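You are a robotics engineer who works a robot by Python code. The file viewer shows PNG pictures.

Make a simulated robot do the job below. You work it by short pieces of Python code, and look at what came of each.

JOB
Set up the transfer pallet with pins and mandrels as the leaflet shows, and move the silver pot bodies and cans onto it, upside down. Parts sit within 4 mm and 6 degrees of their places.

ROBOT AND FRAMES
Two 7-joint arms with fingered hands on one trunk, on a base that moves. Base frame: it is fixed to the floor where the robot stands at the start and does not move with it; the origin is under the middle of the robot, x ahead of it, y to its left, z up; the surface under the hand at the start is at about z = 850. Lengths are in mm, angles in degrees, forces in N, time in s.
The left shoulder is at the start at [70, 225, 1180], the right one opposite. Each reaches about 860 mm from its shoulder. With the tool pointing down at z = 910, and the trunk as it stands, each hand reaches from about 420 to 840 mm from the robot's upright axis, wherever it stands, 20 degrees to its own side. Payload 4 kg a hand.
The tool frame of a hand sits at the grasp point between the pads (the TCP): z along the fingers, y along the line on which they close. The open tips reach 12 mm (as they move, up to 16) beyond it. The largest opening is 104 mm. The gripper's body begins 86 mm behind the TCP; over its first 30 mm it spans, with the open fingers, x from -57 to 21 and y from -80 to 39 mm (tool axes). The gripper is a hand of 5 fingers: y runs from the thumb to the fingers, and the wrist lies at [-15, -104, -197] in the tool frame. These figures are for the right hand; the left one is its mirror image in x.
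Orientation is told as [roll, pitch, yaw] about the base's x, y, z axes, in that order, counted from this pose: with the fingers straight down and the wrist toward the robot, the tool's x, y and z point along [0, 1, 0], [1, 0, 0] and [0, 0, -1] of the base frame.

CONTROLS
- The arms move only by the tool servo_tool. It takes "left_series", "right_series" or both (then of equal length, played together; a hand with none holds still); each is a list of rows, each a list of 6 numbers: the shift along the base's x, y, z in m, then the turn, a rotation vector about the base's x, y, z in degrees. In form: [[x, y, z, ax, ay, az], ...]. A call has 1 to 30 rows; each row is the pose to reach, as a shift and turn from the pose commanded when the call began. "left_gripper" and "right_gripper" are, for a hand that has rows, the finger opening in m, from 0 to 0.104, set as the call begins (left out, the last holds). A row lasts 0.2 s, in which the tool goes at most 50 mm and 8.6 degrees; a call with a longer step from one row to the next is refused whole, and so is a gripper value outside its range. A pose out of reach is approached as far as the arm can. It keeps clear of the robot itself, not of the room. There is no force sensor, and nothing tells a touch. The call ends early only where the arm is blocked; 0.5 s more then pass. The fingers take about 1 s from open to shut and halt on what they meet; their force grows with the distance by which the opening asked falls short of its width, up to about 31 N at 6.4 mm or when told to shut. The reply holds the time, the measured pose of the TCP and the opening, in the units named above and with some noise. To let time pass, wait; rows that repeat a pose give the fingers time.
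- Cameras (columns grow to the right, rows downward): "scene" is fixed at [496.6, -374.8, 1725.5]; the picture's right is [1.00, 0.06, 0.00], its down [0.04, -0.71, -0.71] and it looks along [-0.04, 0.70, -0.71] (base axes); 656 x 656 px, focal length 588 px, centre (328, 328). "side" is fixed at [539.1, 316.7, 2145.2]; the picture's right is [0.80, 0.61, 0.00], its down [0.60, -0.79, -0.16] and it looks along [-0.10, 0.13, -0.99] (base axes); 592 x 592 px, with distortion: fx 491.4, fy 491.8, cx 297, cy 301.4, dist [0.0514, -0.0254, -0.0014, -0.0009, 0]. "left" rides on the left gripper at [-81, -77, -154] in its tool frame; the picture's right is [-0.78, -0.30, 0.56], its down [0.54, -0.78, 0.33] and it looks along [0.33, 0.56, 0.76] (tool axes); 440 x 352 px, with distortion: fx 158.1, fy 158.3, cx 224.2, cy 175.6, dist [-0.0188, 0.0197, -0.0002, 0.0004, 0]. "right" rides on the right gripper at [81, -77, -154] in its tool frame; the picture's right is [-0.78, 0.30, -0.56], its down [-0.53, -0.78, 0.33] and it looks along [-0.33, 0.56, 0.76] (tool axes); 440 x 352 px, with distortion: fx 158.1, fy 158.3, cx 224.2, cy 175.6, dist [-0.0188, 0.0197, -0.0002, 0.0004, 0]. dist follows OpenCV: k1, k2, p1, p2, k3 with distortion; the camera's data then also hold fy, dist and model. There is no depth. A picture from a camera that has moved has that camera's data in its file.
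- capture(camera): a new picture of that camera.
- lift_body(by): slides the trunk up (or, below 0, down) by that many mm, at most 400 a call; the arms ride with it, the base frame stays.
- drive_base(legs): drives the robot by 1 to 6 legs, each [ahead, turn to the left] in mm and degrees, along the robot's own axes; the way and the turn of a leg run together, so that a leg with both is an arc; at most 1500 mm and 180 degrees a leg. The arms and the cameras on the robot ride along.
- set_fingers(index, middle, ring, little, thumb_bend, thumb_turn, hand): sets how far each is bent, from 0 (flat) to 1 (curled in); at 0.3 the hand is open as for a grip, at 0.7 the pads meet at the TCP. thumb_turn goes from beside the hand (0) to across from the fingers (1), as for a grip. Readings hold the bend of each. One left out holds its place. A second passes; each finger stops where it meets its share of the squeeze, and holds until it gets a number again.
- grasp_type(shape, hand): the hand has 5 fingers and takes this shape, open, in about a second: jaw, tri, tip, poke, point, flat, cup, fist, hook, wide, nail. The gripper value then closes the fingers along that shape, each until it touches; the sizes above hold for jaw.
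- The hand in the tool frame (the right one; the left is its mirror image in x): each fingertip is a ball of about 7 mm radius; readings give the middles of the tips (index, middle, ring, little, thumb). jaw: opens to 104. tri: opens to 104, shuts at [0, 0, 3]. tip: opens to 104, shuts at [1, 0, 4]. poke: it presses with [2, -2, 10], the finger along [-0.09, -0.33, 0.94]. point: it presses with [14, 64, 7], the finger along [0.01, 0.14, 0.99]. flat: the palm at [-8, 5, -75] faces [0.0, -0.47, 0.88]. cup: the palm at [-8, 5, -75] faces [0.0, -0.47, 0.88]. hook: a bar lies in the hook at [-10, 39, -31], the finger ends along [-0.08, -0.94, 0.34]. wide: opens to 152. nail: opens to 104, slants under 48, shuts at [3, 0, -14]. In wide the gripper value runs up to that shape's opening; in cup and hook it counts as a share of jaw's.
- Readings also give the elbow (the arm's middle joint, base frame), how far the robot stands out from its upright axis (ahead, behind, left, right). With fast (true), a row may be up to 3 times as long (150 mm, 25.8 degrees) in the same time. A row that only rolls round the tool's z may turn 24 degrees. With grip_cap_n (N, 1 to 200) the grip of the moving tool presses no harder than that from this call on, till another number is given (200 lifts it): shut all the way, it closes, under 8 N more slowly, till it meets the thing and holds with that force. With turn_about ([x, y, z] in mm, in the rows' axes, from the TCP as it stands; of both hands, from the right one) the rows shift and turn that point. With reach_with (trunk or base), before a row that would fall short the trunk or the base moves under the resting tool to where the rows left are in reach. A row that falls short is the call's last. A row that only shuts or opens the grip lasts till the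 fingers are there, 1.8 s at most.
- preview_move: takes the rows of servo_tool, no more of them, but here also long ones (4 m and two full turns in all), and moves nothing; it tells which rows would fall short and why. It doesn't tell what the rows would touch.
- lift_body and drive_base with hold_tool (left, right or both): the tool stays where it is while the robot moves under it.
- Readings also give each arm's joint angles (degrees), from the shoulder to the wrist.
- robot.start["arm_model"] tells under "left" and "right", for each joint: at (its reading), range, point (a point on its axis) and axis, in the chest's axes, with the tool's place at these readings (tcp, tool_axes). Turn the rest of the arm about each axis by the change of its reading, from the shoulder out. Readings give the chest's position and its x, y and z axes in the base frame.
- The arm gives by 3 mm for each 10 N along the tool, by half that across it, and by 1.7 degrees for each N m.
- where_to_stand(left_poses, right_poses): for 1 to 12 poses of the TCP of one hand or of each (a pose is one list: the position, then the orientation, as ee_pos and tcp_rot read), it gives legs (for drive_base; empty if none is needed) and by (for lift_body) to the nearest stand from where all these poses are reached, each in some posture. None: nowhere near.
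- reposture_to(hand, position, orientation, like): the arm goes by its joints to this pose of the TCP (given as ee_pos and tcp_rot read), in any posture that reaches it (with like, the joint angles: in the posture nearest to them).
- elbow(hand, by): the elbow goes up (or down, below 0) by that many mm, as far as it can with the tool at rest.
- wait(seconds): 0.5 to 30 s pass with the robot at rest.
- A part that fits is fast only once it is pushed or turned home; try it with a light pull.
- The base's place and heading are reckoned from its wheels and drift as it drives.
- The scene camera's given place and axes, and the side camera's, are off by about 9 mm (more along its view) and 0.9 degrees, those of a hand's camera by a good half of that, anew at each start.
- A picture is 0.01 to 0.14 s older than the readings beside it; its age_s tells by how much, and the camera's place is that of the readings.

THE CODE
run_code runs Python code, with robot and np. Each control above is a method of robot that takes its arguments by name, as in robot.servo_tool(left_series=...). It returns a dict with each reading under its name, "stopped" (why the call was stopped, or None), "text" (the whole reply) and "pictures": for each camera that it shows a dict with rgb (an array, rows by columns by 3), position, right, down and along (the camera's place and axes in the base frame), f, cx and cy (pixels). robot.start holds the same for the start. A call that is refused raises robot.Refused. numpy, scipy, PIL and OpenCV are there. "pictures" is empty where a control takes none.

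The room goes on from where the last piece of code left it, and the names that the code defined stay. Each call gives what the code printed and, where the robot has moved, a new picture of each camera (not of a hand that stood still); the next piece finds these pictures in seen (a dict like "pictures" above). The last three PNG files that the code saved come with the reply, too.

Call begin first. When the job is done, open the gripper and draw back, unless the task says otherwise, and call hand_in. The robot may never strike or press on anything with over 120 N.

Request:
begin()

```text
The code runs in /workdir/runs/start0.
t: 0.0
left_ee_pos: [398.6, 450.8, 1164.6]
left_tcp_rot: [0.0, 0.0, -0.1]
left_finger_gap: 103.5
left_shape: jaw
left_bend: [0.3, 0.3, 0.3, 0.3, 0.3, 0.97]
left_fingertips: [[-6.6, 57.4, 2.7], [11.3, 59.0, 4.2], [27.5, 60.2, 0.8], [43.6, 57.1, -19.3], [-0.1, -59.4, 1.9]]
left_joint angles: [0.9, 82.5, 42.7, 115.3, 87.2, -98.3, 20.3]
left_elbow: [82.2, 554.8, 1153.6]
right_ee_pos: [533.1, 14.2, 1138.4]
right_tcp_rot: [-0.1, 0.0, 0.0]
right_finger_gap: 103.7
right_shape: jaw
right_bend: [0.3, 0.3, 0.3, 0.3, 0.3, 0.97]
right_fingertips: [[6.6, 58.2, 2.6], [-11.1, 58.1, 4.3], [-27.8, 59.3, 0.2], [-42.7, 57.2, -19.0], [0.1, -58.4, 2.2]]
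right_joint angles: [94.6, 13.4, -67.4, 97.9, -120.5, 106.2, -106.3]
right_elbow: [395.1, -282.6, 1214.3]
trunk travel left (down, up): [-675.0, 265.0]
robot x, y, heading: [0.7, -2.2, -0.1]
stands out: [609.0, 270.0, 620.0, 350.0]
chest position: [0.9, 0.1, 1179.7]
chest axes: [[1.0, 0.0, -0.0002], [0.0, 1.0, -0.0002], [0.0002, 0.0002, 1.0]]
at 0 s; pictures: scene, right, left, side
```

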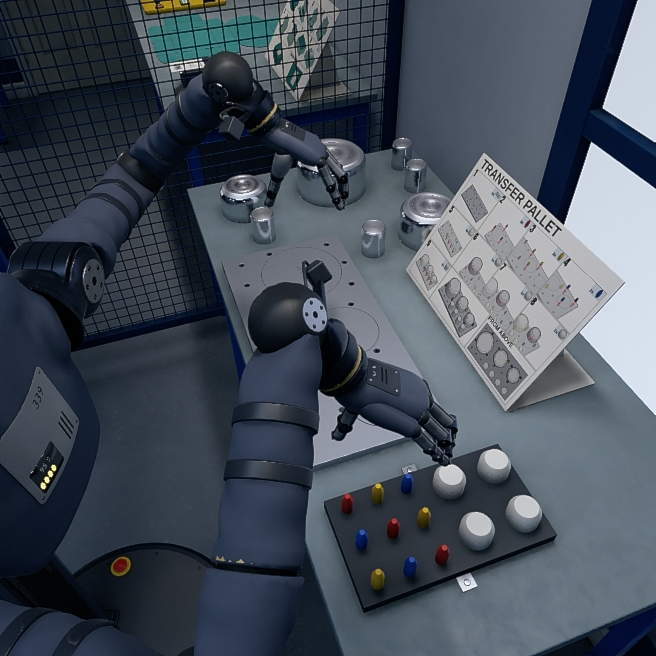

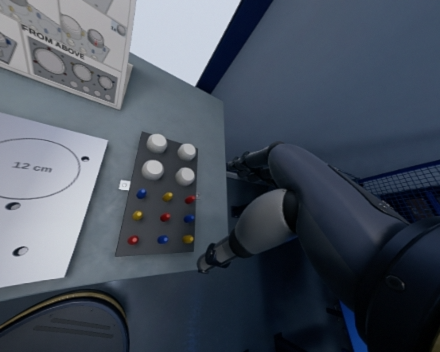

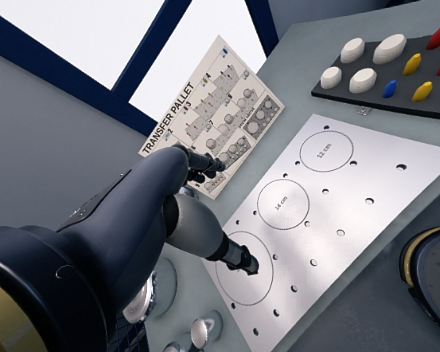

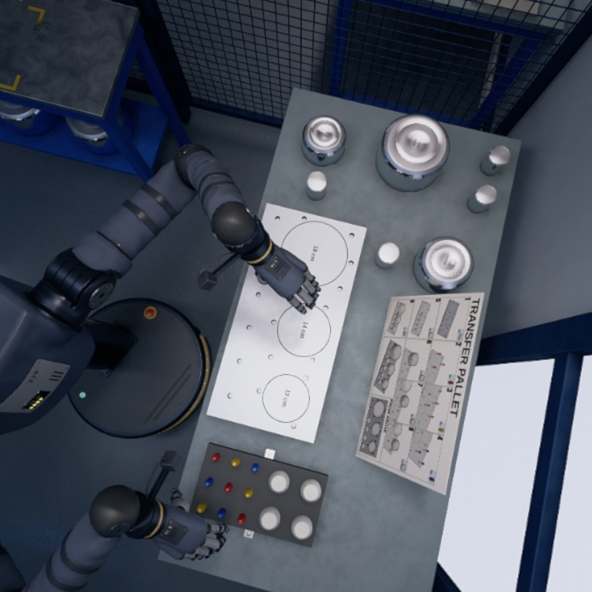

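```python
import cv2, json
from PIL import Image
S=robot.start
print(S.keys())
P=S['pictures']
for k,v in P.items():
    print(k,{kk:(vv if kk!='rgb' else vv.shape) for kk,vv in v.items()})
def crop(img,x0,y0,x1,y1,s,name):
    im=Image.fromarray(img[y0:y1,x0:x1]).resize((int((x1-x0)*s),int((y1-y0)*s)),Image.LANCZOS); im.save(name)
crop(P['scene']['rgb'],395,140,635,420,4,'a.png')
crop(P['side']['rgb'],345,280,495,500,5,'b.png')
print(json.dumps(S['arm_model'],default=str))
```

```text
dict_keys(['stopped', 'text', 't', 'left_ee_pos', 'left_tcp_rot', 'left_finger_gap', 'left_shape', 'left_bend', 'left_fingertips', 'left_joint angles', 'left_elbow', 'right_ee_pos', 'right_tcp_rot', 'right_finger_gap', 'right_shape', 'right_bend', 'right_fingertips', 'right_joint angles', 'right_elbow', 'trunk travel left (down, up)', 'robot x, y, heading', 'stands out', 'chest position', 'chest axes', 'pictures', 'arm_model'])
scene {'position': array([ 496.6, -374.8, 1725.5]), 'right': array([0.9981, 0.0611, 0.    ]), 'down': array([ 0.0433, -0.7074, -0.7054]), 'along': array([-0.0431,  0.7041, -0.7088]), 'f': 587.9, 'cx': 328.0, 'cy': 328.0, 'age_s': 0.08, 'rgb': (656, 656, 3)}
right {'position': array([ 455.5,   96.3, 1292. ]), 'right': array([ 0.2958, -0.7766,  0.5563]), 'down': array([-0.7777, -0.534 , -0.3317]), 'along': array([ 0.5546, -0.3345, -0.7619]), 'f': 158.1, 'cx': 224.2, 'cy': 175.6, 'fy': 158.3, 'dist': array([-0.0188,  0.0197, -0.0002,  0.0004,  0.    ]), 'model': 'radial', 'age_s': 0.084, 'rgb': (352, 440, 3)}
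left {'position': array([ 320.8,  370.3, 1319.3]), 'right': array([-0.2965, -0.7761, -0.5566]), 'down': array([-0.7775,  0.5346, -0.3312]), 'along': array([ 0.5547,  0.3346, -0.7618]), 'f': 158.1, 'cx': 224.2, 'cy': 175.6, 'fy': 158.3, 'dist': array([-0.0188,  0.0197, -0.0002,  0.0004,  0.    ]), 'model': 'radial', 'age_s': 0.083, 'rgb': (352, 440, 3)}
side {'position': array([ 539.1,  316.7, 2145.2]), 'right': array([0.7956, 0.6058, 0.    ]), 'down': array([ 0.5977, -0.785 , -0.163 ]), 'along': array([-0.0987,  0.1297, -0.9866]), 'f': 491.4, 'cx': 297.0, 'cy': 301.4, 'fy': 491.8, 'dist': array([ 0.0514, -0.0254, -0.0014, -0.0009,  0.    ]), 'model': 'radial', 'age_s': 0.108, 'rgb': (592, 592, 3)}
{"left": {"at": [0.91, 82.53, 42.67, 115.31, 87.24, -98.28, 20.33], "range": [[-66.0, 170.0], [-23.0, 147.0], [-147.0, 147.0], [2.0, 144.0], [-164.0, 164.0], [-115.0, 115.0], [-172.0, 172.0]], "point": [[69.8, 154.8, 0.1], [69.8, 224.8, 0.1], [70.0, 322.9, -12.7], [85.0, 553.7, -29.0], [156.1, 538.2, 41.3], [293.9, 465.6, 183.3], [327.1, 465.6, 139.4]], "axis": [[0.0, -1.0, -0.0002], [0.9999, 0.0, 0.016], [-0.0021, -0.9916, 0.1297], [0.6894, -0.0954, -0.7181], [-0.654, 0.3444, -0.6736], [-0.2781, -0.9375, -0.2094], [-0.602, 0.0003, 0.7985]], "slides": [false, false, false, false, false, false, false], "tcp": [398.4, 450.6, -13.9], "tool_axes": [[0.0006, 1.0, 0.0002], [1.0, -0.0006, 0.0003], [0.0003, 0.0002, -1.0]]}, "right": {"at": [94.59, 13.43, -67.39, 97.93, -120.49, 106.23, -106.33], "range": [[-66.0, 170.0], [-23.0, 147.0], [-147.0, 147.0], [2.0, 144.0], [-164.0, 164.0], [-115.0, 115.0], [-172.0, 172.0]], "point": [[69.8, -155.2, 0.0], [69.8, -225.2, 0.0], [165.8, -248.2, 7.8], [393.4, -283.9, 33.8], [417.8, -194.6, 74.7], [427.8, -0.4, 156.1], [460.9, -0.4, 112.2]], "axis":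 [[0.0, -1.0, -0.0002], [0.0802, 0.0002, -0.9968], [0.9695, -0.2322, 0.078], [-0.163, -0.3742, 0.9129], [0.0474, 0.9213, 0.3861], [-0.7664, 0.2814, -0.5774], [0.6018, 0.0003, -0.7987]], "slides": [false, false, false, false, false, false, false], "tcp": [532.2, 14.6, -41.1], "tool_axes": [[0.0, 1.0, 0.0003], [1.0, 0.0, 0.0], [0.0, 0.0003, -1.0]]}}
at 0 s; pictures: a.png, b.png
```

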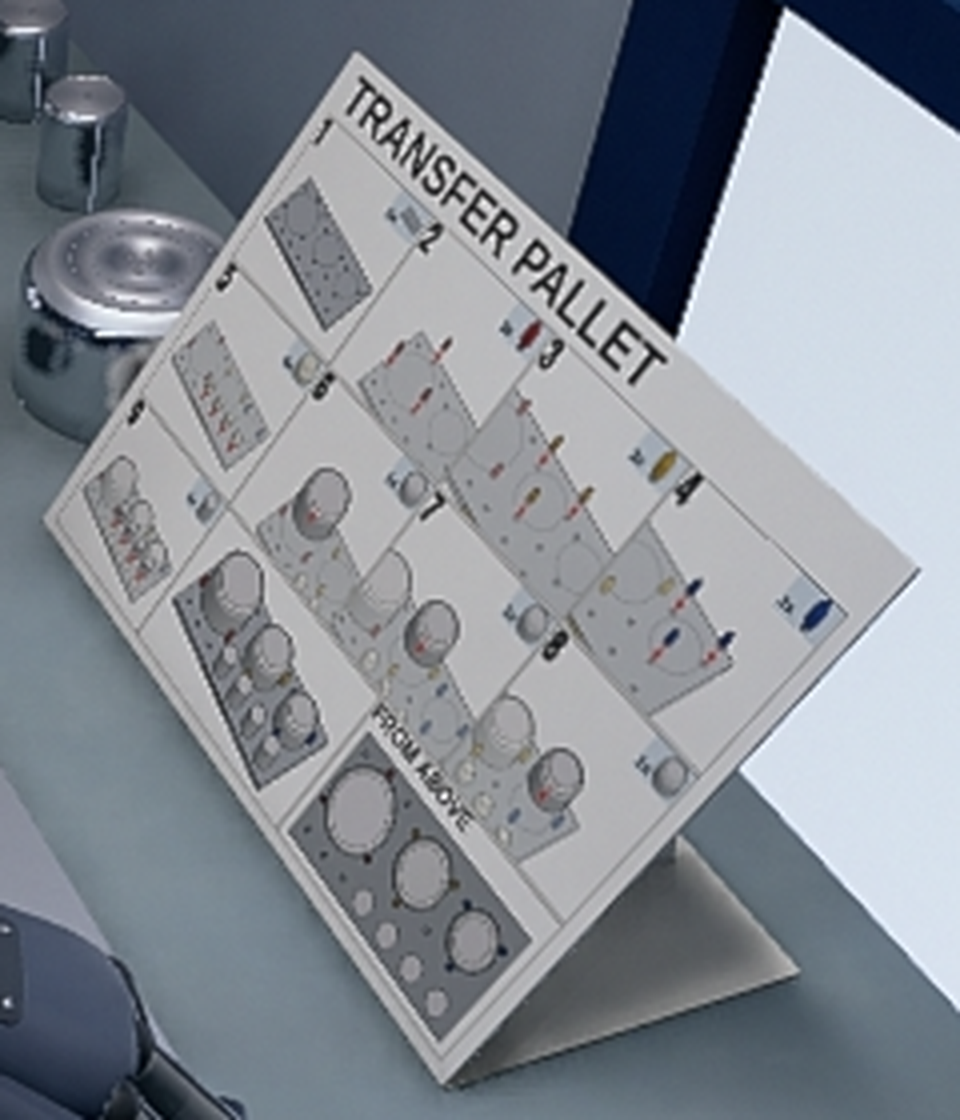

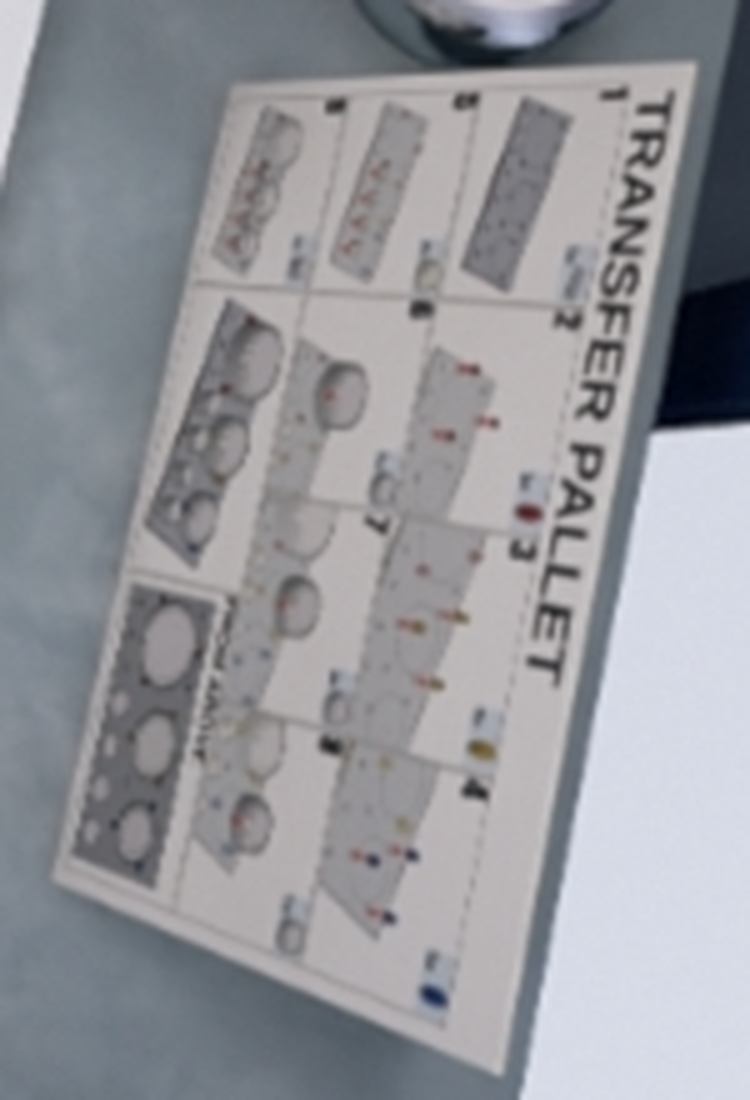

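```python
from scipy.spatial.transform import Rotation as Rot
import time
def K_of(c): return np.array([[c['f'],0,c['cx']],[0,c.get('fy',c['f']),c['cy']],[0,0,1.]])
def D_of(c): return np.array(c.get('dist',np.zeros(5)),float)
def Rcw(c):
    M=np.array([c['right'],c['down'],c['along']],float)
    u,s,vt=np.linalg.svd(M); return u@vt
def proj(c,X):
    X=np.asarray(X,float); sh=X.shape[:-1]
    Xc=(X.reshape(-1,3)-c['position'])@Rcw(c).T
    x=Xc[:,0]/Xc[:,2]; y=Xc[:,1]/Xc[:,2]
    k1,k2,p1,p2,k3=D_of(c); r2=x*x+y*y
    d=1+k1*r2+k2*r2*r2+k3*r2**3
    xd=x*d+2*p1*x*y+p2*(r2+2*x*x); yd=y*d+p1*(r2+2*y*y)+2*p2*x*y
    u=c['f']*xd+c['cx']; v=c.get('fy',c['f'])*yd+c['cy']
    bad=Xc[:,2]<=1
    u[bad]=-1e4; v[bad]=-1e4
    return np.stack([u,v],-1).reshape(sh+(2,))
def ray(c,uv):
    uv=np.asarray(uv,float).reshape(-1,1,2)
    n=cv2.undistortPointsIter(uv,K_of(c),D_of(c),None,None,(3,50,1e-10)).reshape(-1,2)
    d=np.c_[n,np.ones(len(n))]@Rcw(c)
    return d/np.linalg.norm(d,axis=1,keepdims=True)
def onz(c,uv,z):
    d=ray(c,uv); p=np.asarray(c['position'],float)
    t=(z-p[2])/d[:,2]
    r=p+d*t[:,None]
    return r[0] if np.ndim(uv)==1 else r
def tri(obs):
    A=np.zeros((3,3)); b=np.zeros(3)
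    for c,uv in obs:
        d=ray(c,uv)[0]; M=np.eye(3)-np.outer(d,d); A+=M; b+=M@c['position']
    X=np.linalg.solve(A,b)
    return X,[np.round(proj(c,X)-uv,1) for c,uv in obs]
def ortho(c,z,x0,x1,y0,y1,s=1.0,name=None,grid=50):
    # picture: up = +x, left = +y
    H=int((x1-x0)*s); W=int((y1-y0)*s)
    xs=x1-(np.arange(H)+0.5)/s; ys=y1-(np.arange(W)+0.5)/s
    X=np.stack([np.repeat(xs[:,None],W,1),np.repeat(ys[None],H,0),np.full((H,W),z,float)],-1)
    uv=proj(c,X).astype(np.float32)
    im=cv2.remap(c['rgb'],uv[...,0],uv[...,1],cv2.INTER_CUBIC)
    im=np.ascontiguousarray(im)
    if grid:
        for x in range(int(np.ceil(x0/grid))*grid,int(x1),grid):
            r=int((x1-x)*s); cv2.line(im,(0,r),(12,r),(0,255,0),1); cv2.putText(im,str(x),(14,r+4),0,0.4,(0,255,0),1)
        for y in range(int(np.ceil(y0/grid))*grid,int(y1),grid):
            q=int((y1-y)*s); cv2.line(im,(q,0),(q,12),(0,255,0),1); cv2.putText(im,str(y),(q-14,24),0,0.4,(0,255,0),1)
    if name: Image.fromarray(im).save(name)
    return im
ortho(P['side'],850,200,1000,-250,1100,0.9,'a.png')
ortho(P['scene'],850,200,1000,-250,1100,0.9,'b.png')
crop(P['scene']['rgb'],300,420,580,630,4,'c.png')
```

```text
at 0 s; pictures: a.png, b.png, c.png
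```

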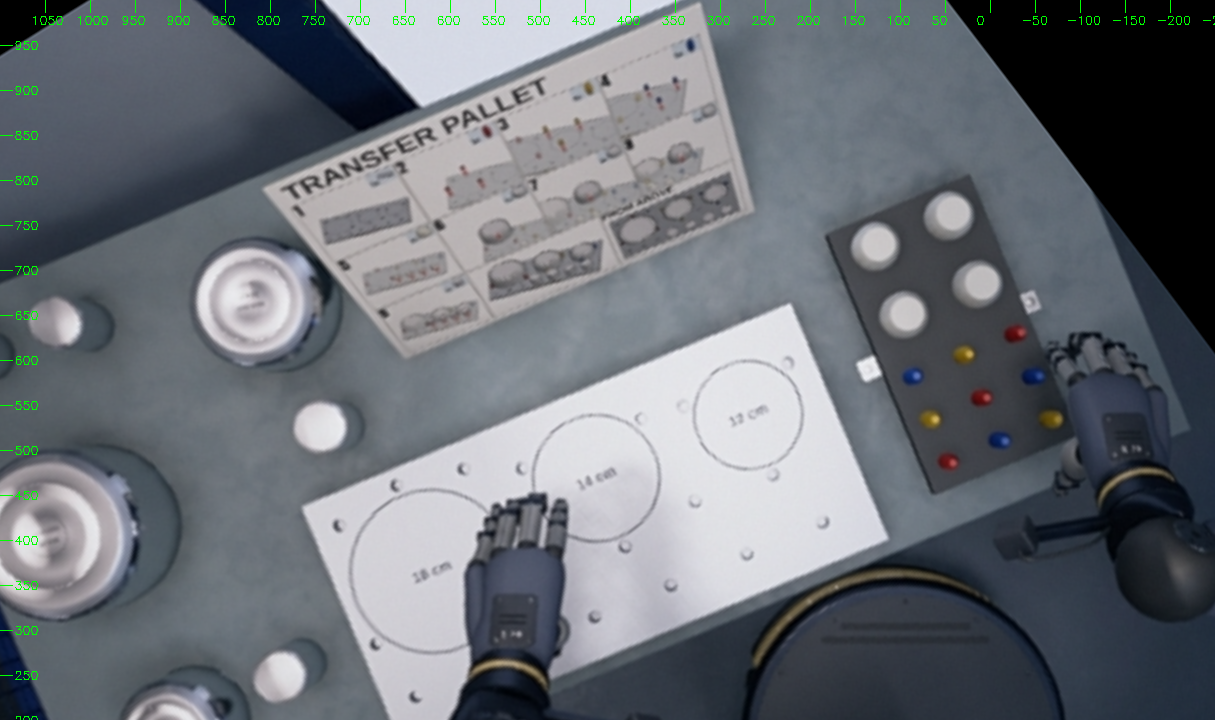

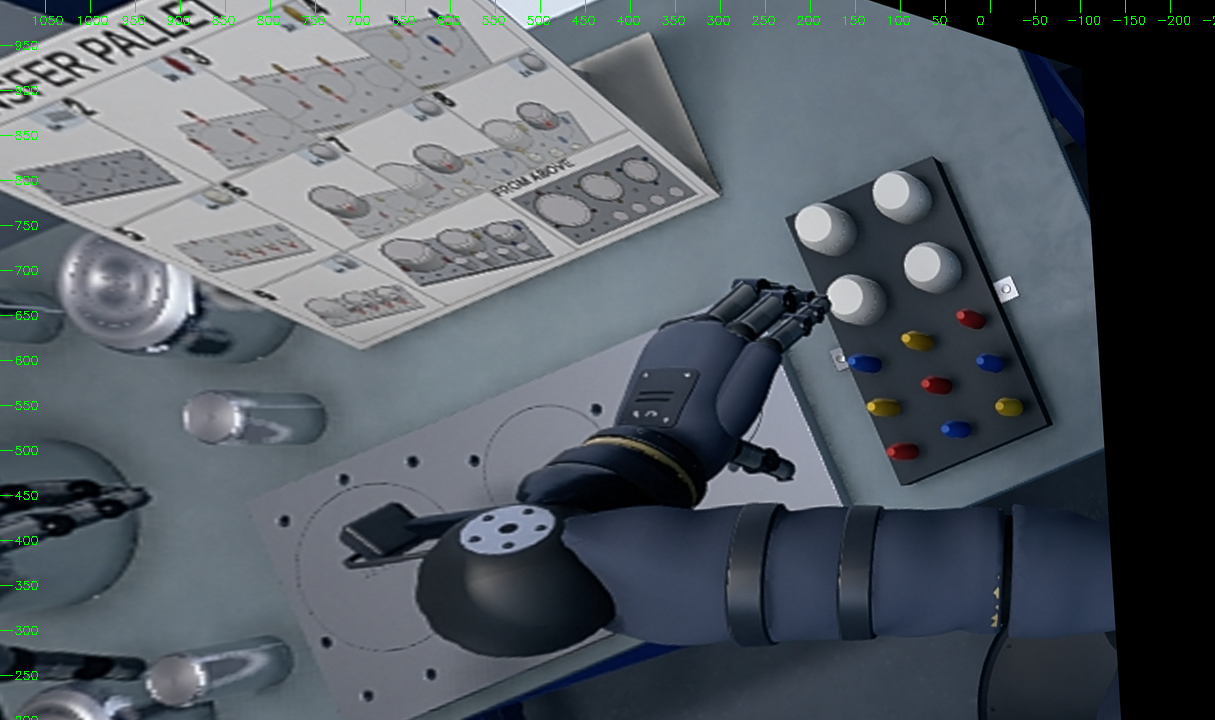

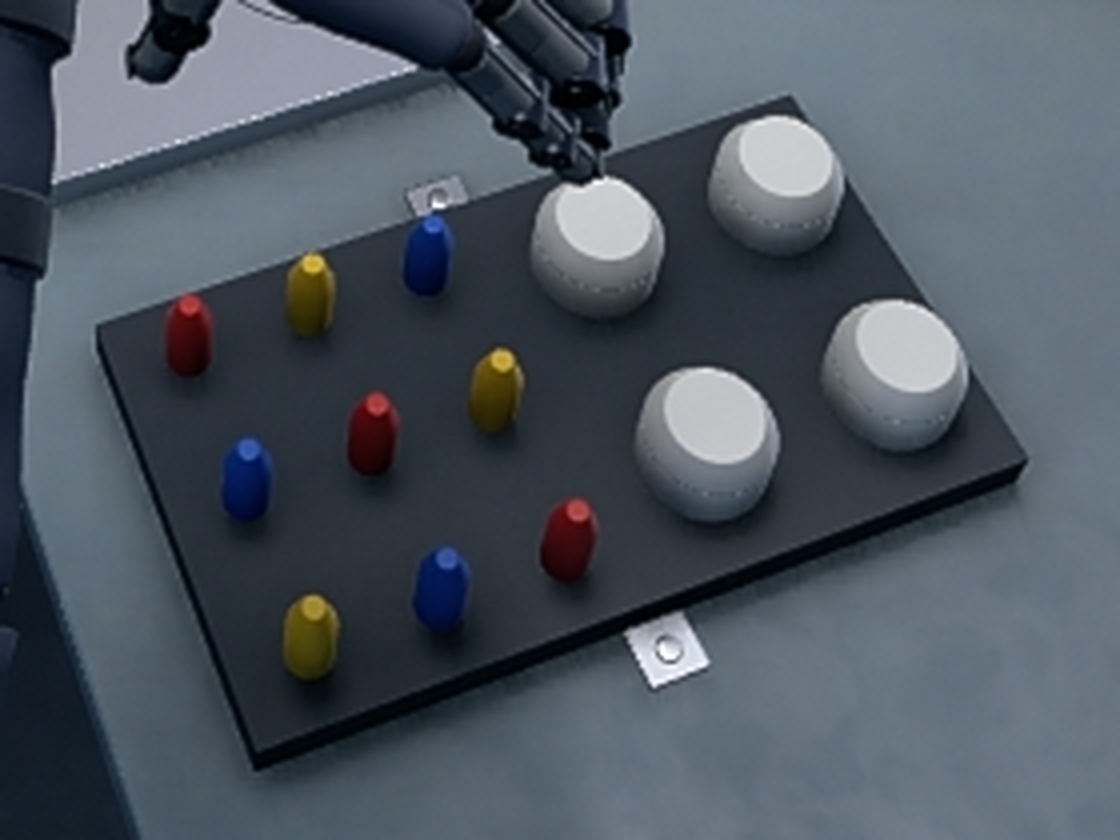

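```python
sc,sd=P['scene'],P['side']
Lsc=np.array([[356,50],[920,570],[445,1085],[43,522]])/4+[395,140]-0.5
Lsd=np.array([[697,62],[502,1075],[52,878],[230,86]])/5+[345,280]-0.5
LC=[]
for a,b in zip(Lsc,Lsd):
    X,e=tri([(sc,a),(sd,b)]); LC.append(X); print(X.round(1),e)
LC=np.array(LC)
print(np.linalg.norm(LC[0]-LC[1]),np.linalg.norm(LC[1]-LC[2]))
H=cv2.getPerspectiveTransform(Lsc.astype(np.float32),np.float32([[0,0],[1260,0],[1260,900],[0,900]]))
Image.fromarray(cv2.warpPerspective(sc['rgb'],H,(1260,900),flags=cv2.INTER_LANCZOS4)).save('a.png')
crop(sc['rgb'],190,120,470,300,4,'b.png')
crop(sd['rgb'],270,80,540,310,4,'c.png')
```

```text
[ 732.9  692.5 1155.6] [array([-1.,  0.]), array([0.7, 0.6])]
[ 894.7  320.4 1150.2] [array([-2.7,  0.1]), array([1.3, 1.7])]
[762.  263.3 898.2] [array([-3.3, -0.3]), array([1.6, 1.8])]
[601.5 635.3 899.9] [array([-1.5, -0.1]), array([1. , 0.8])]
405.8538330556187 290.4775663911793
at 0 s; pictures: a.png, b.png, c.png
```

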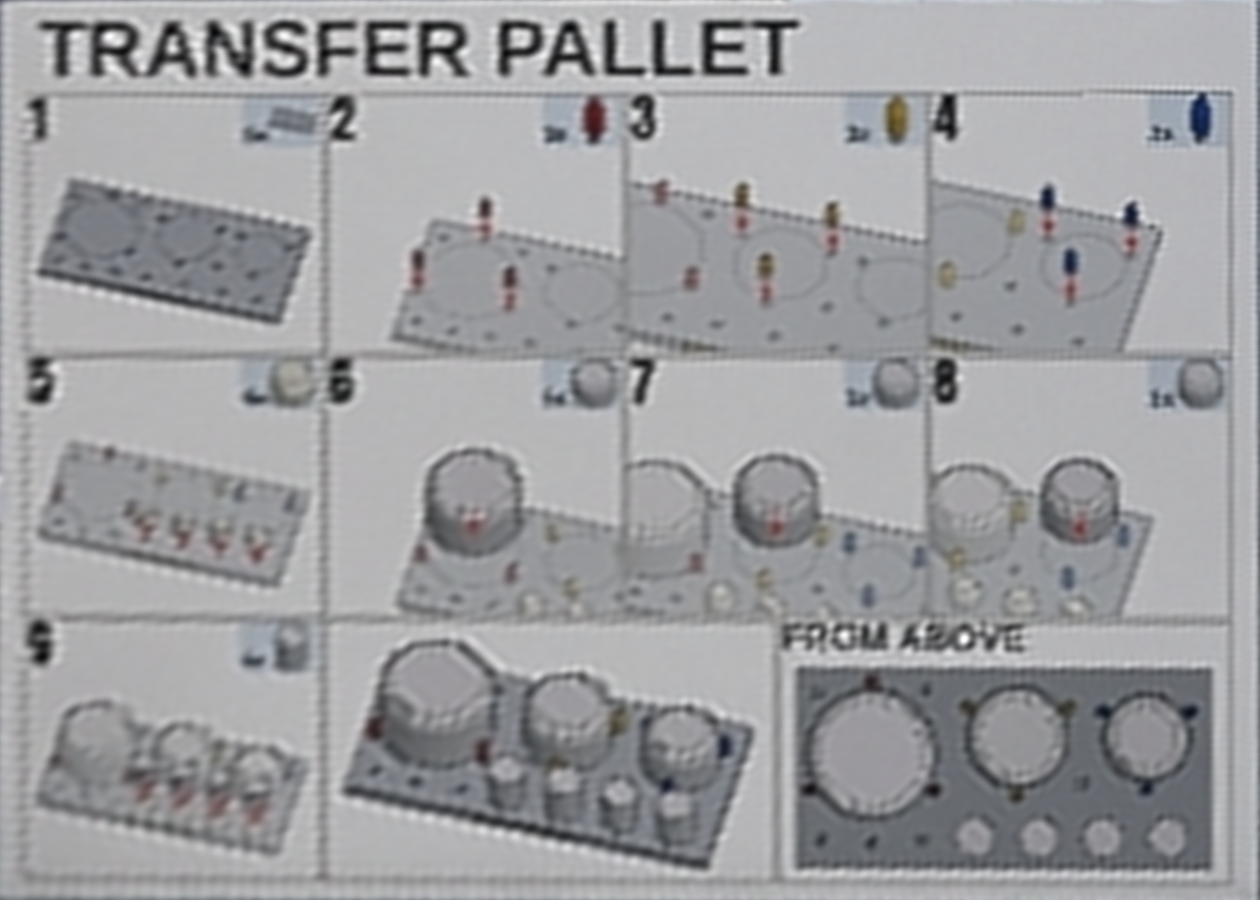

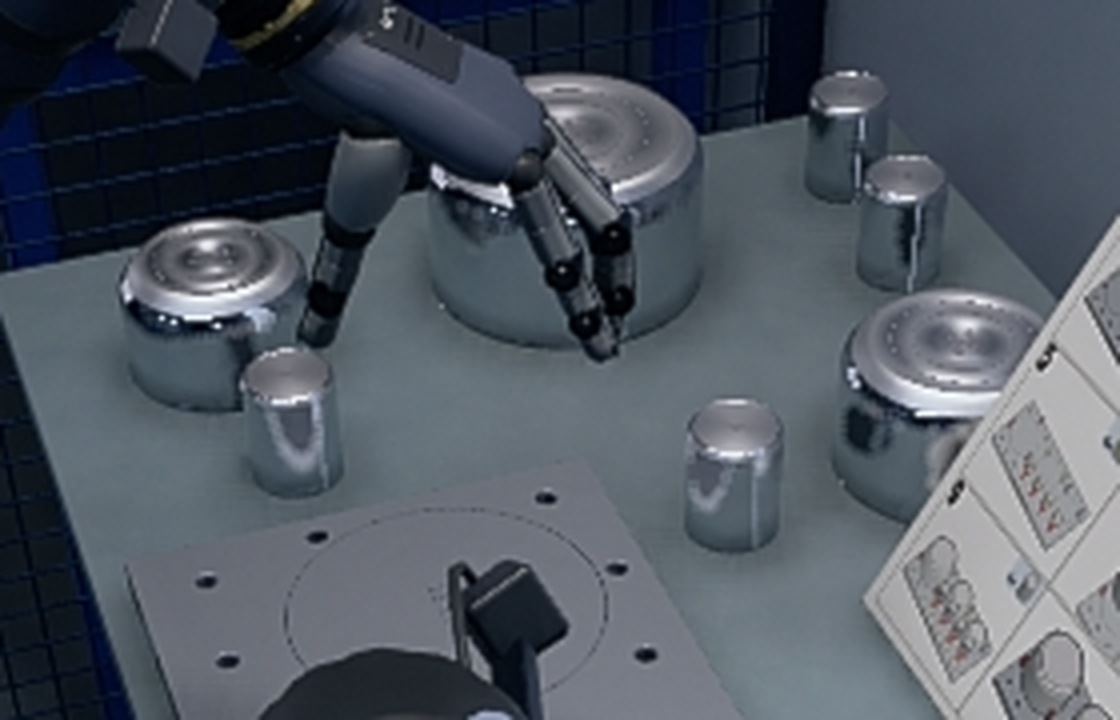

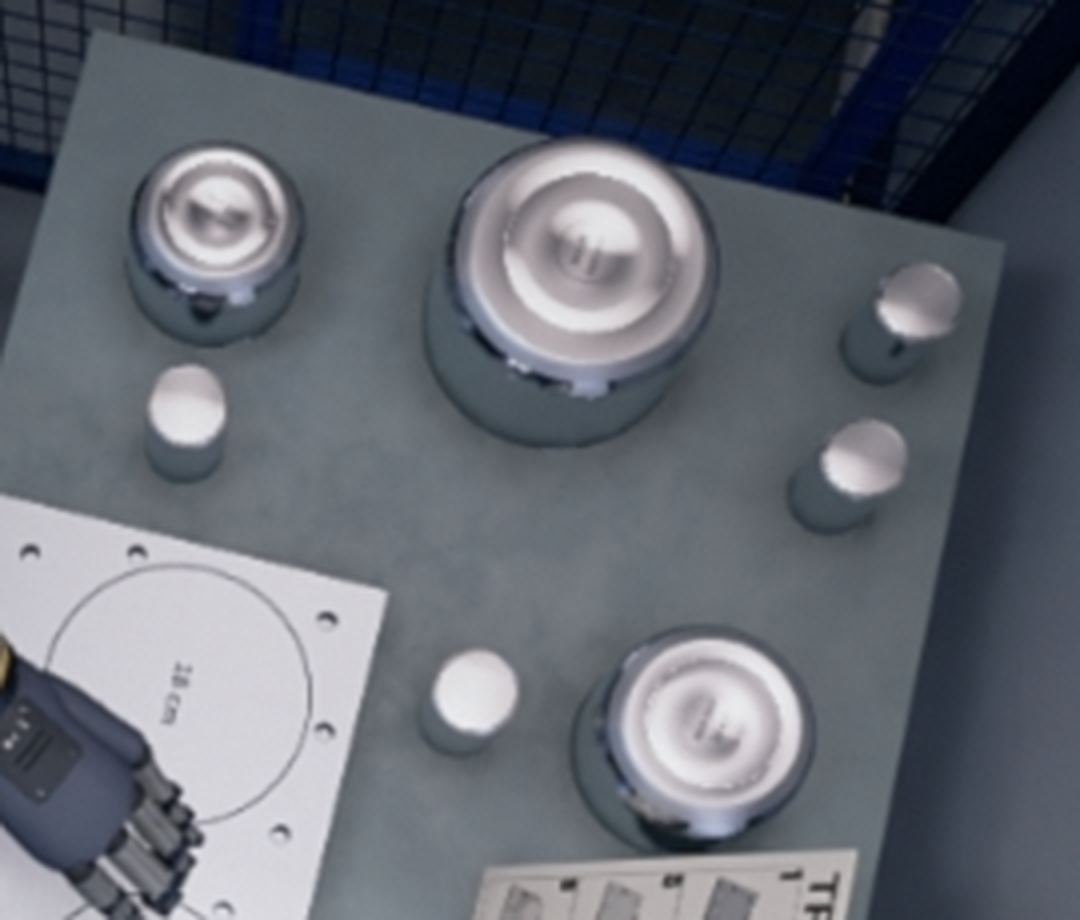

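```python
R0=np.array([[0,1,0],[1,0,0],[0,0,-1.]]).T
def Rof(rpy): return Rot.from_euler('xyz',rpy,degrees=True).as_matrix()@R0
def rpyof(R): return Rot.from_matrix(R@R0.T).as_euler('xyz',degrees=True)
r=robot.capture(camera='right'); print(r.keys()); print(r['text'])
for i in range(5):
    r=robot.wait(seconds=0.5); print(r['t'],r['left_ee_pos'],r['left_tcp_rot'],r['right_ee_pos'],r['right_tcp_rot'],r['robot x, y, heading'])
for i in range(4):
    r=robot.capture(camera='left'); c=r['pictures']['left']; print(c['position'],c['along'],c['right'],r.get('left_ee_pos'))
print(robot.preview_move(left_series=[[0,0,0.05,0,0,0]]))
```

```text
dict_keys(['stopped', 'text', 'taken', 'pictures'])
taken
0.5 [398.6, 450.8, 1164.7] [0.0, 0.0, -0.1] [533.1, 14.3, 1138.4] [-0.1, 0.0, 0.0] [0.7, -2.2, -0.1]
1.0 [398.6, 450.8, 1164.7] [0.0, 0.0, -0.1] [533.1, 14.2, 1138.4] [-0.1, 0.0, 0.0] [0.7, -2.2, -0.1]
1.5 [398.6, 450.8, 1164.7] [0.0, 0.0, -0.1] [533.1, 14.2, 1138.5] [-0.1, 0.0, 0.0] [0.7, -2.2, -0.1]
2.0 [398.6, 450.8, 1164.7] [0.0, 0.0, -0.1] [533.1, 14.2, 1138.5] [-0.1, 0.0, 0.0] [0.7, -2.2, -0.1]
2.5 [398.6, 450.8, 1164.7] [0.0, 0.0, -0.1] [533.1, 14.2, 1138.5] [-0.1, 0.0, 0.0] [0.7, -2.2, -0.1]
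[ 320.7  370.3 1319.3] [ 0.5547  0.3345 -0.7618] [-0.2964 -0.7761 -0.5566] None
[ 320.7  370.3 1319.3] [ 0.5547  0.3345 -0.7618] [-0.2964 -0.7761 -0.5566] None
[ 320.7  370.3 1319.3] [ 0.5547  0.3345 -0.7618] [-0.2964 -0.7761 -0.5566] None
[ 320.7  370.3 1319.3] [ 0.5547  0.3345 -0.7618] [-0.2964 -0.7761 -0.5566] None
{'stopped': None, 'text': 'every row is in reach\nleft fingertips at the last pose, as now bent (base frame): [[457.0, 445.0, 1213.0], [458.0, 462.0, 1212.0], [459.0, 479.0, 1216.0], [456.0, 494.0, 1235.0], [340.0, 451.0, 1214.0]]', 'every row is in reach': '', 'left fingertips at the last pose, as now bent (base frame)': [[457.0, 445.0, 1213.0], [458.0, 462.0, 1212.0], [459.0, 479.0, 1216.0], [456.0, 494.0, 1235.0], [340.0, 451.0, 1214.0]], 'pictures': {}}
at 3 s; pictures: scene, side
```

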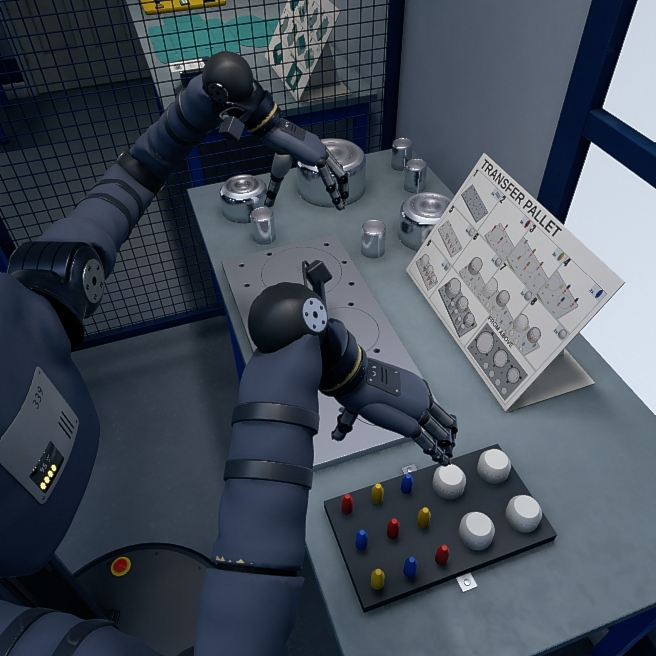

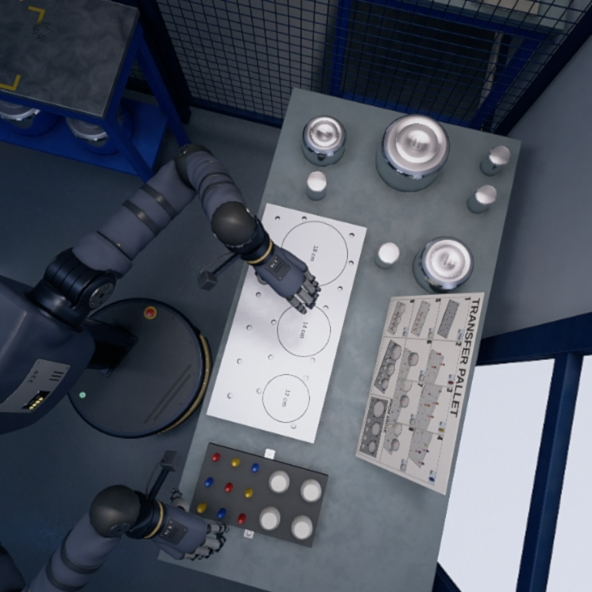

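```python
ST={'r':robot.wait(seconds=0.5)}
def upd(r):
    if 'left_ee_pos' in r: ST['r']=r
    if r.get('stopped'): print('STOPPED:',r['stopped'])
    return r
def pose(h):
    r=ST['r']; return np.array(r[h+'_ee_pos'],float),Rof(r[h+'_tcp_rot'])
def rows_to(h,p=None,R=None,step=40,astep=7,n=None):
    p0,Rc=pose(h)
    dp=np.zeros(3) if p is None else np.asarray(p,float)-p0
    if R is not None and np.ndim(R)==1: R=Rof(R)
    rv=np.zeros(3) if R is None else Rot.from_matrix(R@Rc.T).as_rotvec(degrees=True)
    if n is None: n=max(1,int(np.ceil(max(np.linalg.norm(dp)/step,np.linalg.norm(rv)/astep))))
    return [list(dp*k/n/1000)+list(rv*k/n) for k in range(1,n+1)]
def go(h,p=None,R=None,step=40,astep=7,grip=None,hold=1,**kw):
    for it in range(6):
        rows=rows_to(h,p,R,step,astep)
        last=len(rows)+hold<=30
        rows=rows+[rows[-1]]*hold if last else rows[:28]
        a={h+'_series':rows}
        if grip is not None: a[h+'_gripper']=grip/1000
        r=upd(robot.servo_tool(**a,**kw))
        if last or r.get('stopped'): break
    if p is not None:
        e=pose(h)[0]-p
        if np.linalg.norm(e)>2.5: print('off target',h,e.round(1), r['text'][:300])
    return r
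def rel(h,d,step=40,grip=None,hold=1,rv=(0,0,0),**kw):
    d=np.asarray(d,float); rv=np.asarray(rv,float); n=max(1,int(np.ceil(max(np.linalg.norm(d)/step,np.linalg.norm(rv)/7))))
    rows=[list(d*k/n/1000)+list(rv*k/n) for k in range(1,n+1)]; rows+=[rows[-1]]*hold
    a={h+'_series':rows}
    if grip is not None: a[h+'_gripper']=grip/1000
    return upd(robot.servo_tool(**a,**kw))
def pv(h,p=None,R=None):
    return robot.preview_move(**{h+'_series':rows_to(h,p,R,step=100,astep=20)})['text']
def show(h=None):
    r=ST['r']
    for hh in ([h] if h else ['left','right']):
        print(hh,r[hh+'_ee_pos'],r[hh+'_tcp_rot'],'gap',r[hh+'_finger_gap'],'q',r[hh+'_joint angles'],'elb',r[hh+'_elbow'])
def cap(cam):
    return robot.capture(camera=cam)['pictures'][cam]
VIEWS=[]
def view(h,store=True):
    upd(robot.wait(seconds=0.5))
    c=dict(cap(h)); c['cam']=h; c['st']={k:v for k,v in ST['r'].items() if k not in('pictures','text')}
    if store: VIEWS.append(c)
    return c
def mont(ims,name,cols=2,s=1.5):
    ims=[cv2.resize(i,None,fx=s,fy=s,interpolation=cv2.INTER_CUBIC) for i in ims]
    h=max(i.shape[0] for i in ims); w=max(i.shape[1] for i in ims)
    rows=(len(ims)+cols-1)//cols; M=np.zeros((rows*h,cols*w,3),np.uint8)
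    for k,i in enumerate(ims): M[k//cols*h:k//cols*h+i.shape[0],k%cols*w:k%cols*w+i.shape[1]]=i
    Image.fromarray(M).save(name)
view('left'); view('right')
for p,R in [([380,560,1050],[0,0,22]),([400,450,1000],[0,0,0]),([380,600,1050],[0,0,-20]),([420,350,1050],[0,0,22])]:
    print(pv('left',p,R)[:200])
print(pv('right',[450,-200,1138],[0,0,0])[:200])
```

```text
every row is in reach
left fingertips at the last pose, as now bent (base frame): [[436.0, 576.0, 1048.0], [431.0, 592.0, 1047.0], [425.0, 609.0, 1051.0], [417.0, 621.0, 1070.0], [325.0, 538.0, 1049.0
every row is in reach
left fingertips at the last pose, as now bent (base frame): [[458.0, 444.0, 998.0], [459.0, 461.0, 997.0], [460.0, 478.0, 1001.0], [457.0, 493.0, 1020.0], [341.0, 450.0, 999.0]]
every row is in reach
left fingertips at the last pose, as now bent (base frame): [[433.0, 575.0, 1048.0], [439.0, 590.0, 1047.0], [446.0, 606.0, 1051.0], [448.0, 621.0, 1070.0], [325.0, 620.0, 1049.0
every row is in reach
left fingertips at the last pose, as now bent (base frame): [[476.0, 366.0, 1048.0], [471.0, 382.0, 1047.0], [465.0, 399.0, 1051.0], [457.0, 411.0, 1070.0], [365.0, 328.0, 1049.0
every row is in reach
right fingertips at the last pose, as now bent (base frame): [[507.0, -193.0, 1135.0], [508.0, -210.0, 1134.0], [508.0, -227.0, 1138.0], [506.0, -242.0, 1157.0], [390.0, -199.0,
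at 4 s; pictures: scene, side
```

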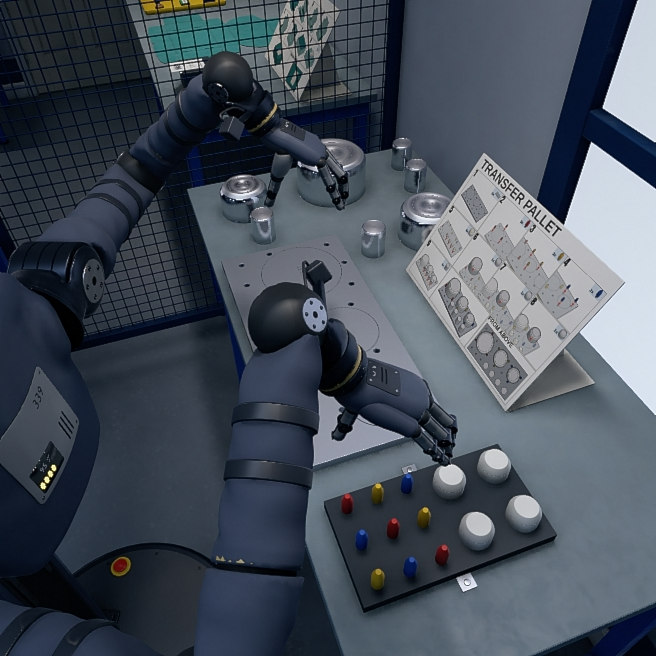

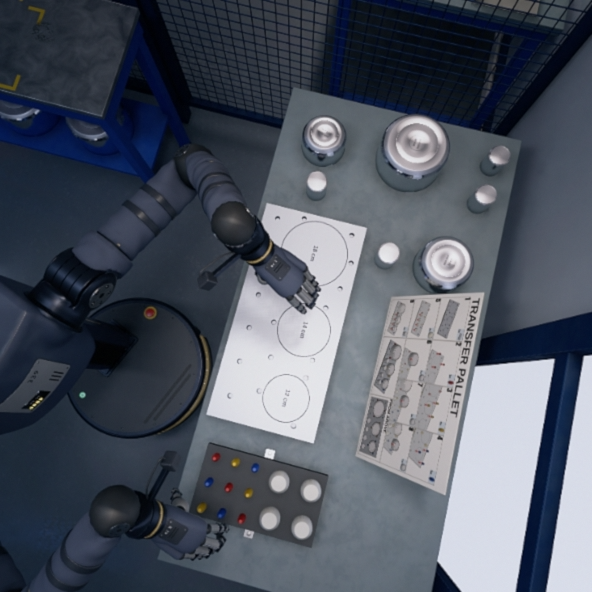

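```python
go('right',[450,-220,1138],[0,0,0])
ims=[]
for p,R in [([380,650,1080],[0,0,22]),([400,520,1020],[0,0,0]),([380,600,1050],[0,0,-25]),([450,380,1020],[0,0,22])]:
    go('left',p,R); c=view('left'); ims.append(c['rgb']); show('left')
    if len(ims)==1:
        FIX0={'scene':cap('scene'),'side':cap('side')}
mont(ims,'a.png')
```

```text
left [380.7, 649.8, 1080.2] [0.2, 0.2, 21.9] gap 103.5 q [-4.6, 66.5, 52.7, 95.3, 59.9, -98.6, 1.8] elb [72.6, 533.4, 1062.6]
off target left [ 0.6  1.9 -2.4] t: 9.9
left_ee_pos: [400.6, 521.9, 1017.6]
left_tcp_rot: [0.0, -0.1, 0.0]
left_finger_gap: 103.5
left_shape: jaw
left_bend: [0.3, 0.3, 0.3, 0.3, 0.3, 0.97]
left_fingertips: [[-6.6, 57.4, 2.7], [11.3, 59.0, 4.2], [27.5, 60.2, 0.8], [43.6, 57.1, -19.3], [-0.1, -59.4, 1.9]]
left_joint angles: [-7.3, 57
left [400.7, 522.1, 1018.1] [0.0, -0.1, 0.0] gap 103.5 q [-7.3, 57.0, 45.6, 113.3, 67.5, -95.5, -1.4] elb [62.3, 511.0, 1010.2]
off target left [-3.1 -0.9  4.5] t: 11.5
left_ee_pos: [376.9, 599.1, 1054.5]
left_tcp_rot: [-0.3, -0.4, -24.8]
left_finger_gap: 103.5
left_shape: jaw
left_bend: [0.3, 0.3, 0.3, 0.3, 0.3, 0.97]
left_fingertips: [[-6.6, 57.4, 2.7], [11.3, 59.0, 4.2], [27.5, 60.2, 0.8], [43.6, 57.1, -19.3], [-0.1, -59.4, 1.9]]
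left_joint angles: [-3.3
left [377.1, 598.7, 1054.4] [-0.2, -0.4, -24.6] gap 103.5 q [-3.3, 66.3, 49.6, 87.9, 85.2, -102.7, -37.4] elb [76.1, 533.2, 1061.3]
left [450.3, 378.3, 1019.9] [0.2, 0.3, 21.5] gap 103.5 q [24.3, 70.9, -6.8, 129.7, 54.3, -97.1, 56.2] elb [130.8, 535.7, 1085.8]
at 15 s; pictures: scene, right, left, side, a.png
```

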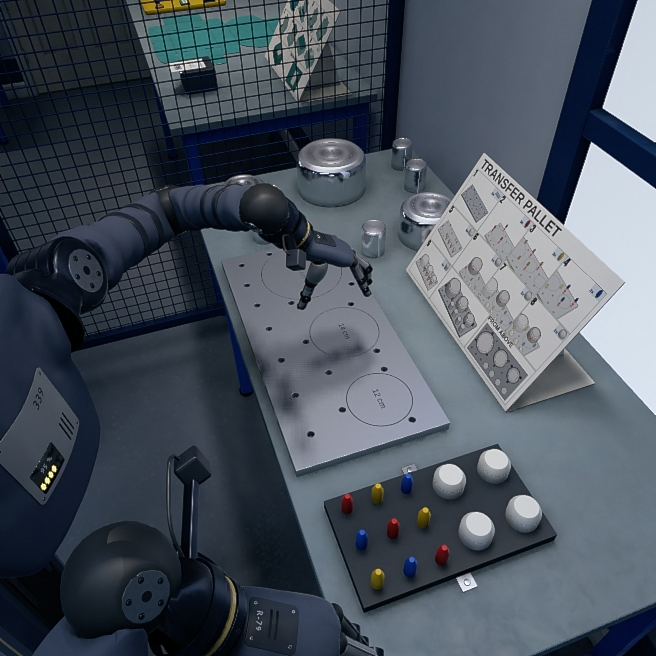

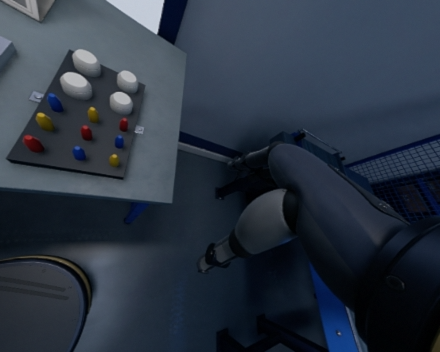

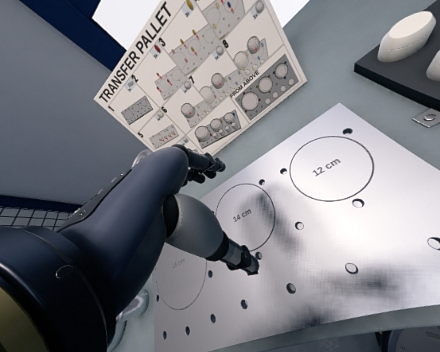

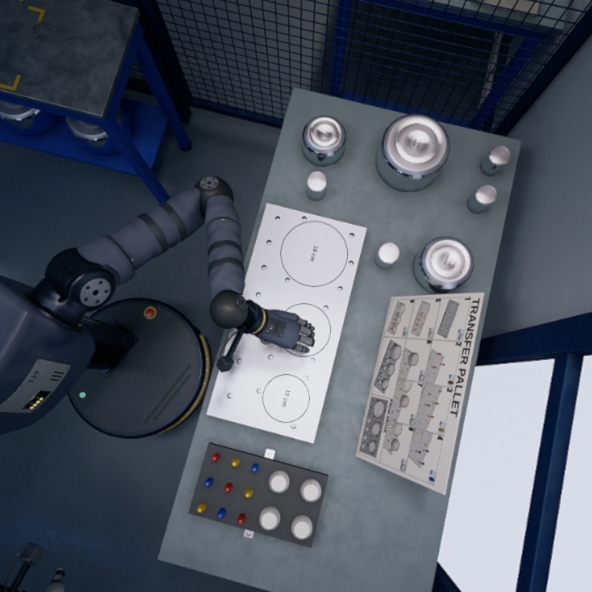

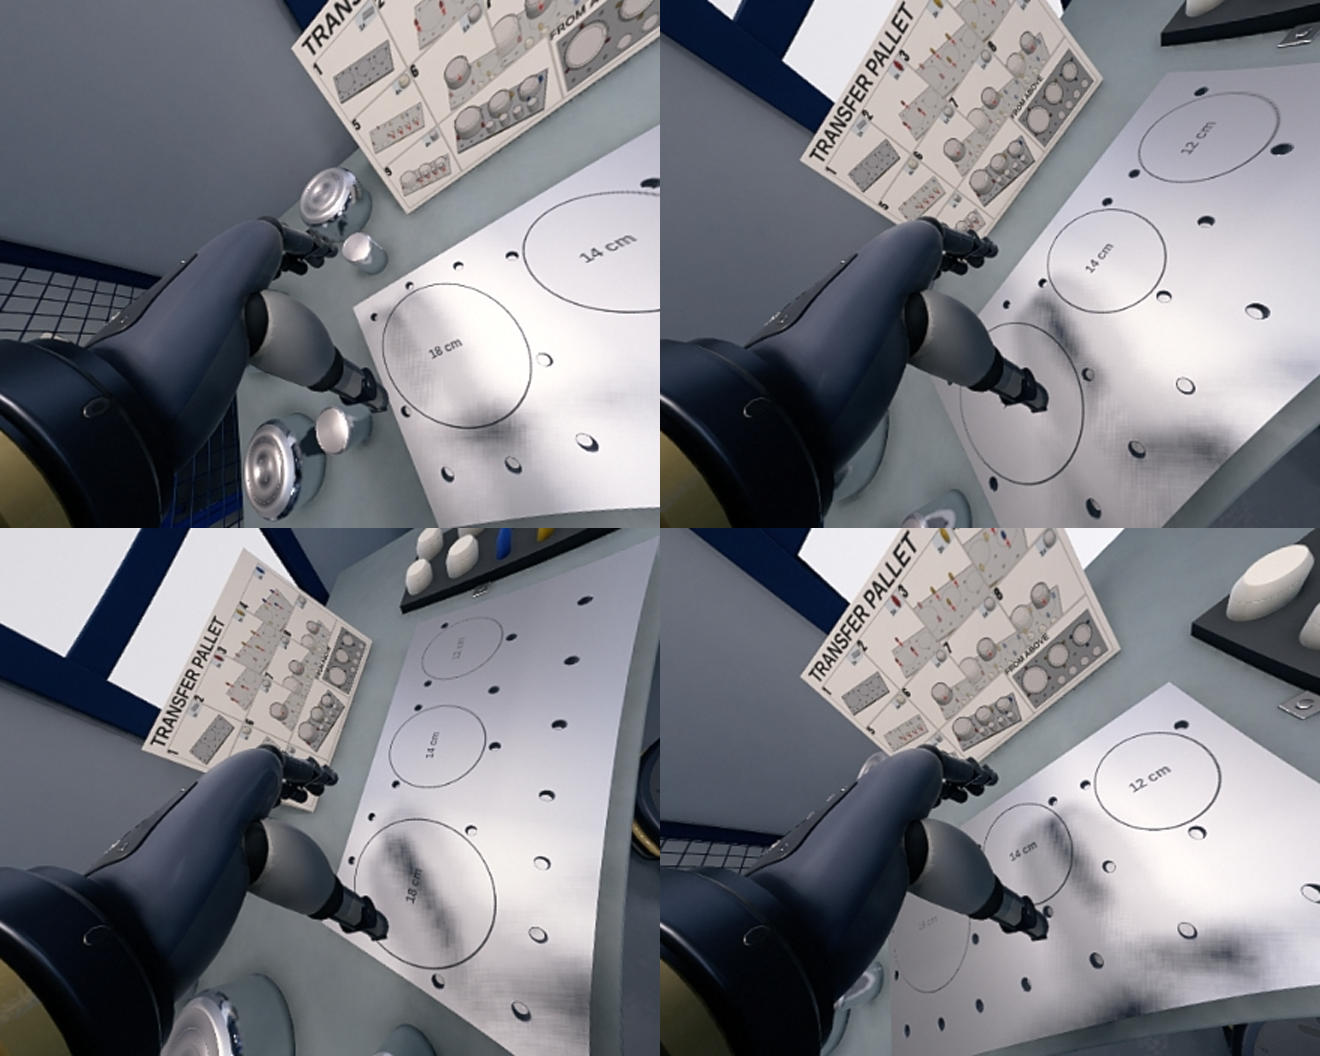

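```python
TH=np.radians(22.5)
def fr(th): return np.array([np.cos(th),np.sin(th),0]),np.array([-np.sin(th),np.cos(th),0])
EV,EU=fr(TH)
def W(u,v,z): return np.asarray(u)[...,None]*EU+np.asarray(v)[...,None]*EV+np.asarray(z)[...,None]*np.array([0,0,1.])
def UV(X): X=np.asarray(X); return np.stack([X@EU,X@EV,X[...,2]],-1)
def orthoT(c,z,u0,u1,v0,v1,s=1.0,name=None,grid=50):
    H=int((v1-v0)*s); Wd=int((u1-u0)*s)
    vs=v1-(np.arange(H)+0.5)/s; us=u1-(np.arange(Wd)+0.5)/s
    U,V=np.meshgrid(us,vs)
    uv=proj(c,W(U,V,np.full_like(U,z))).astype(np.float32)
    im=np.ascontiguousarray(cv2.remap(c['rgb'],uv[...,0],uv[...,1],cv2.INTER_CUBIC))
    if grid:
        for x in range(int(np.ceil(v0/grid))*grid,int(v1),grid):
            r=int((v1-x)*s); cv2.line(im,(0,r),(12,r),(0,255,0),1); cv2.putText(im,str(x),(14,r+4),0,0.4,(0,255,0),1)
        for y in range(int(np.ceil(u0/grid))*grid,int(u1),grid):
            q=int((u1-y)*s); cv2.line(im,(q,0),(q,12),(0,255,0),1); cv2.putText(im,str(y),(q-14,24),0,0.4,(0,255,0),1)
    if name: Image.fromarray(im).save(name)
    return im
FIX1={'scene':cap('scene'),'side':cap('side')}
ims=[orthoT(c,865,-100,600,380,740,1) for c in [FIX0['scene'],FIX1['side'],VIEWS[0],VIEWS[3],VIEWS[4],VIEWS[5]]]
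mont(ims,'a.png',2,1)
```

```text
at 15 s; pictures: a.png
```

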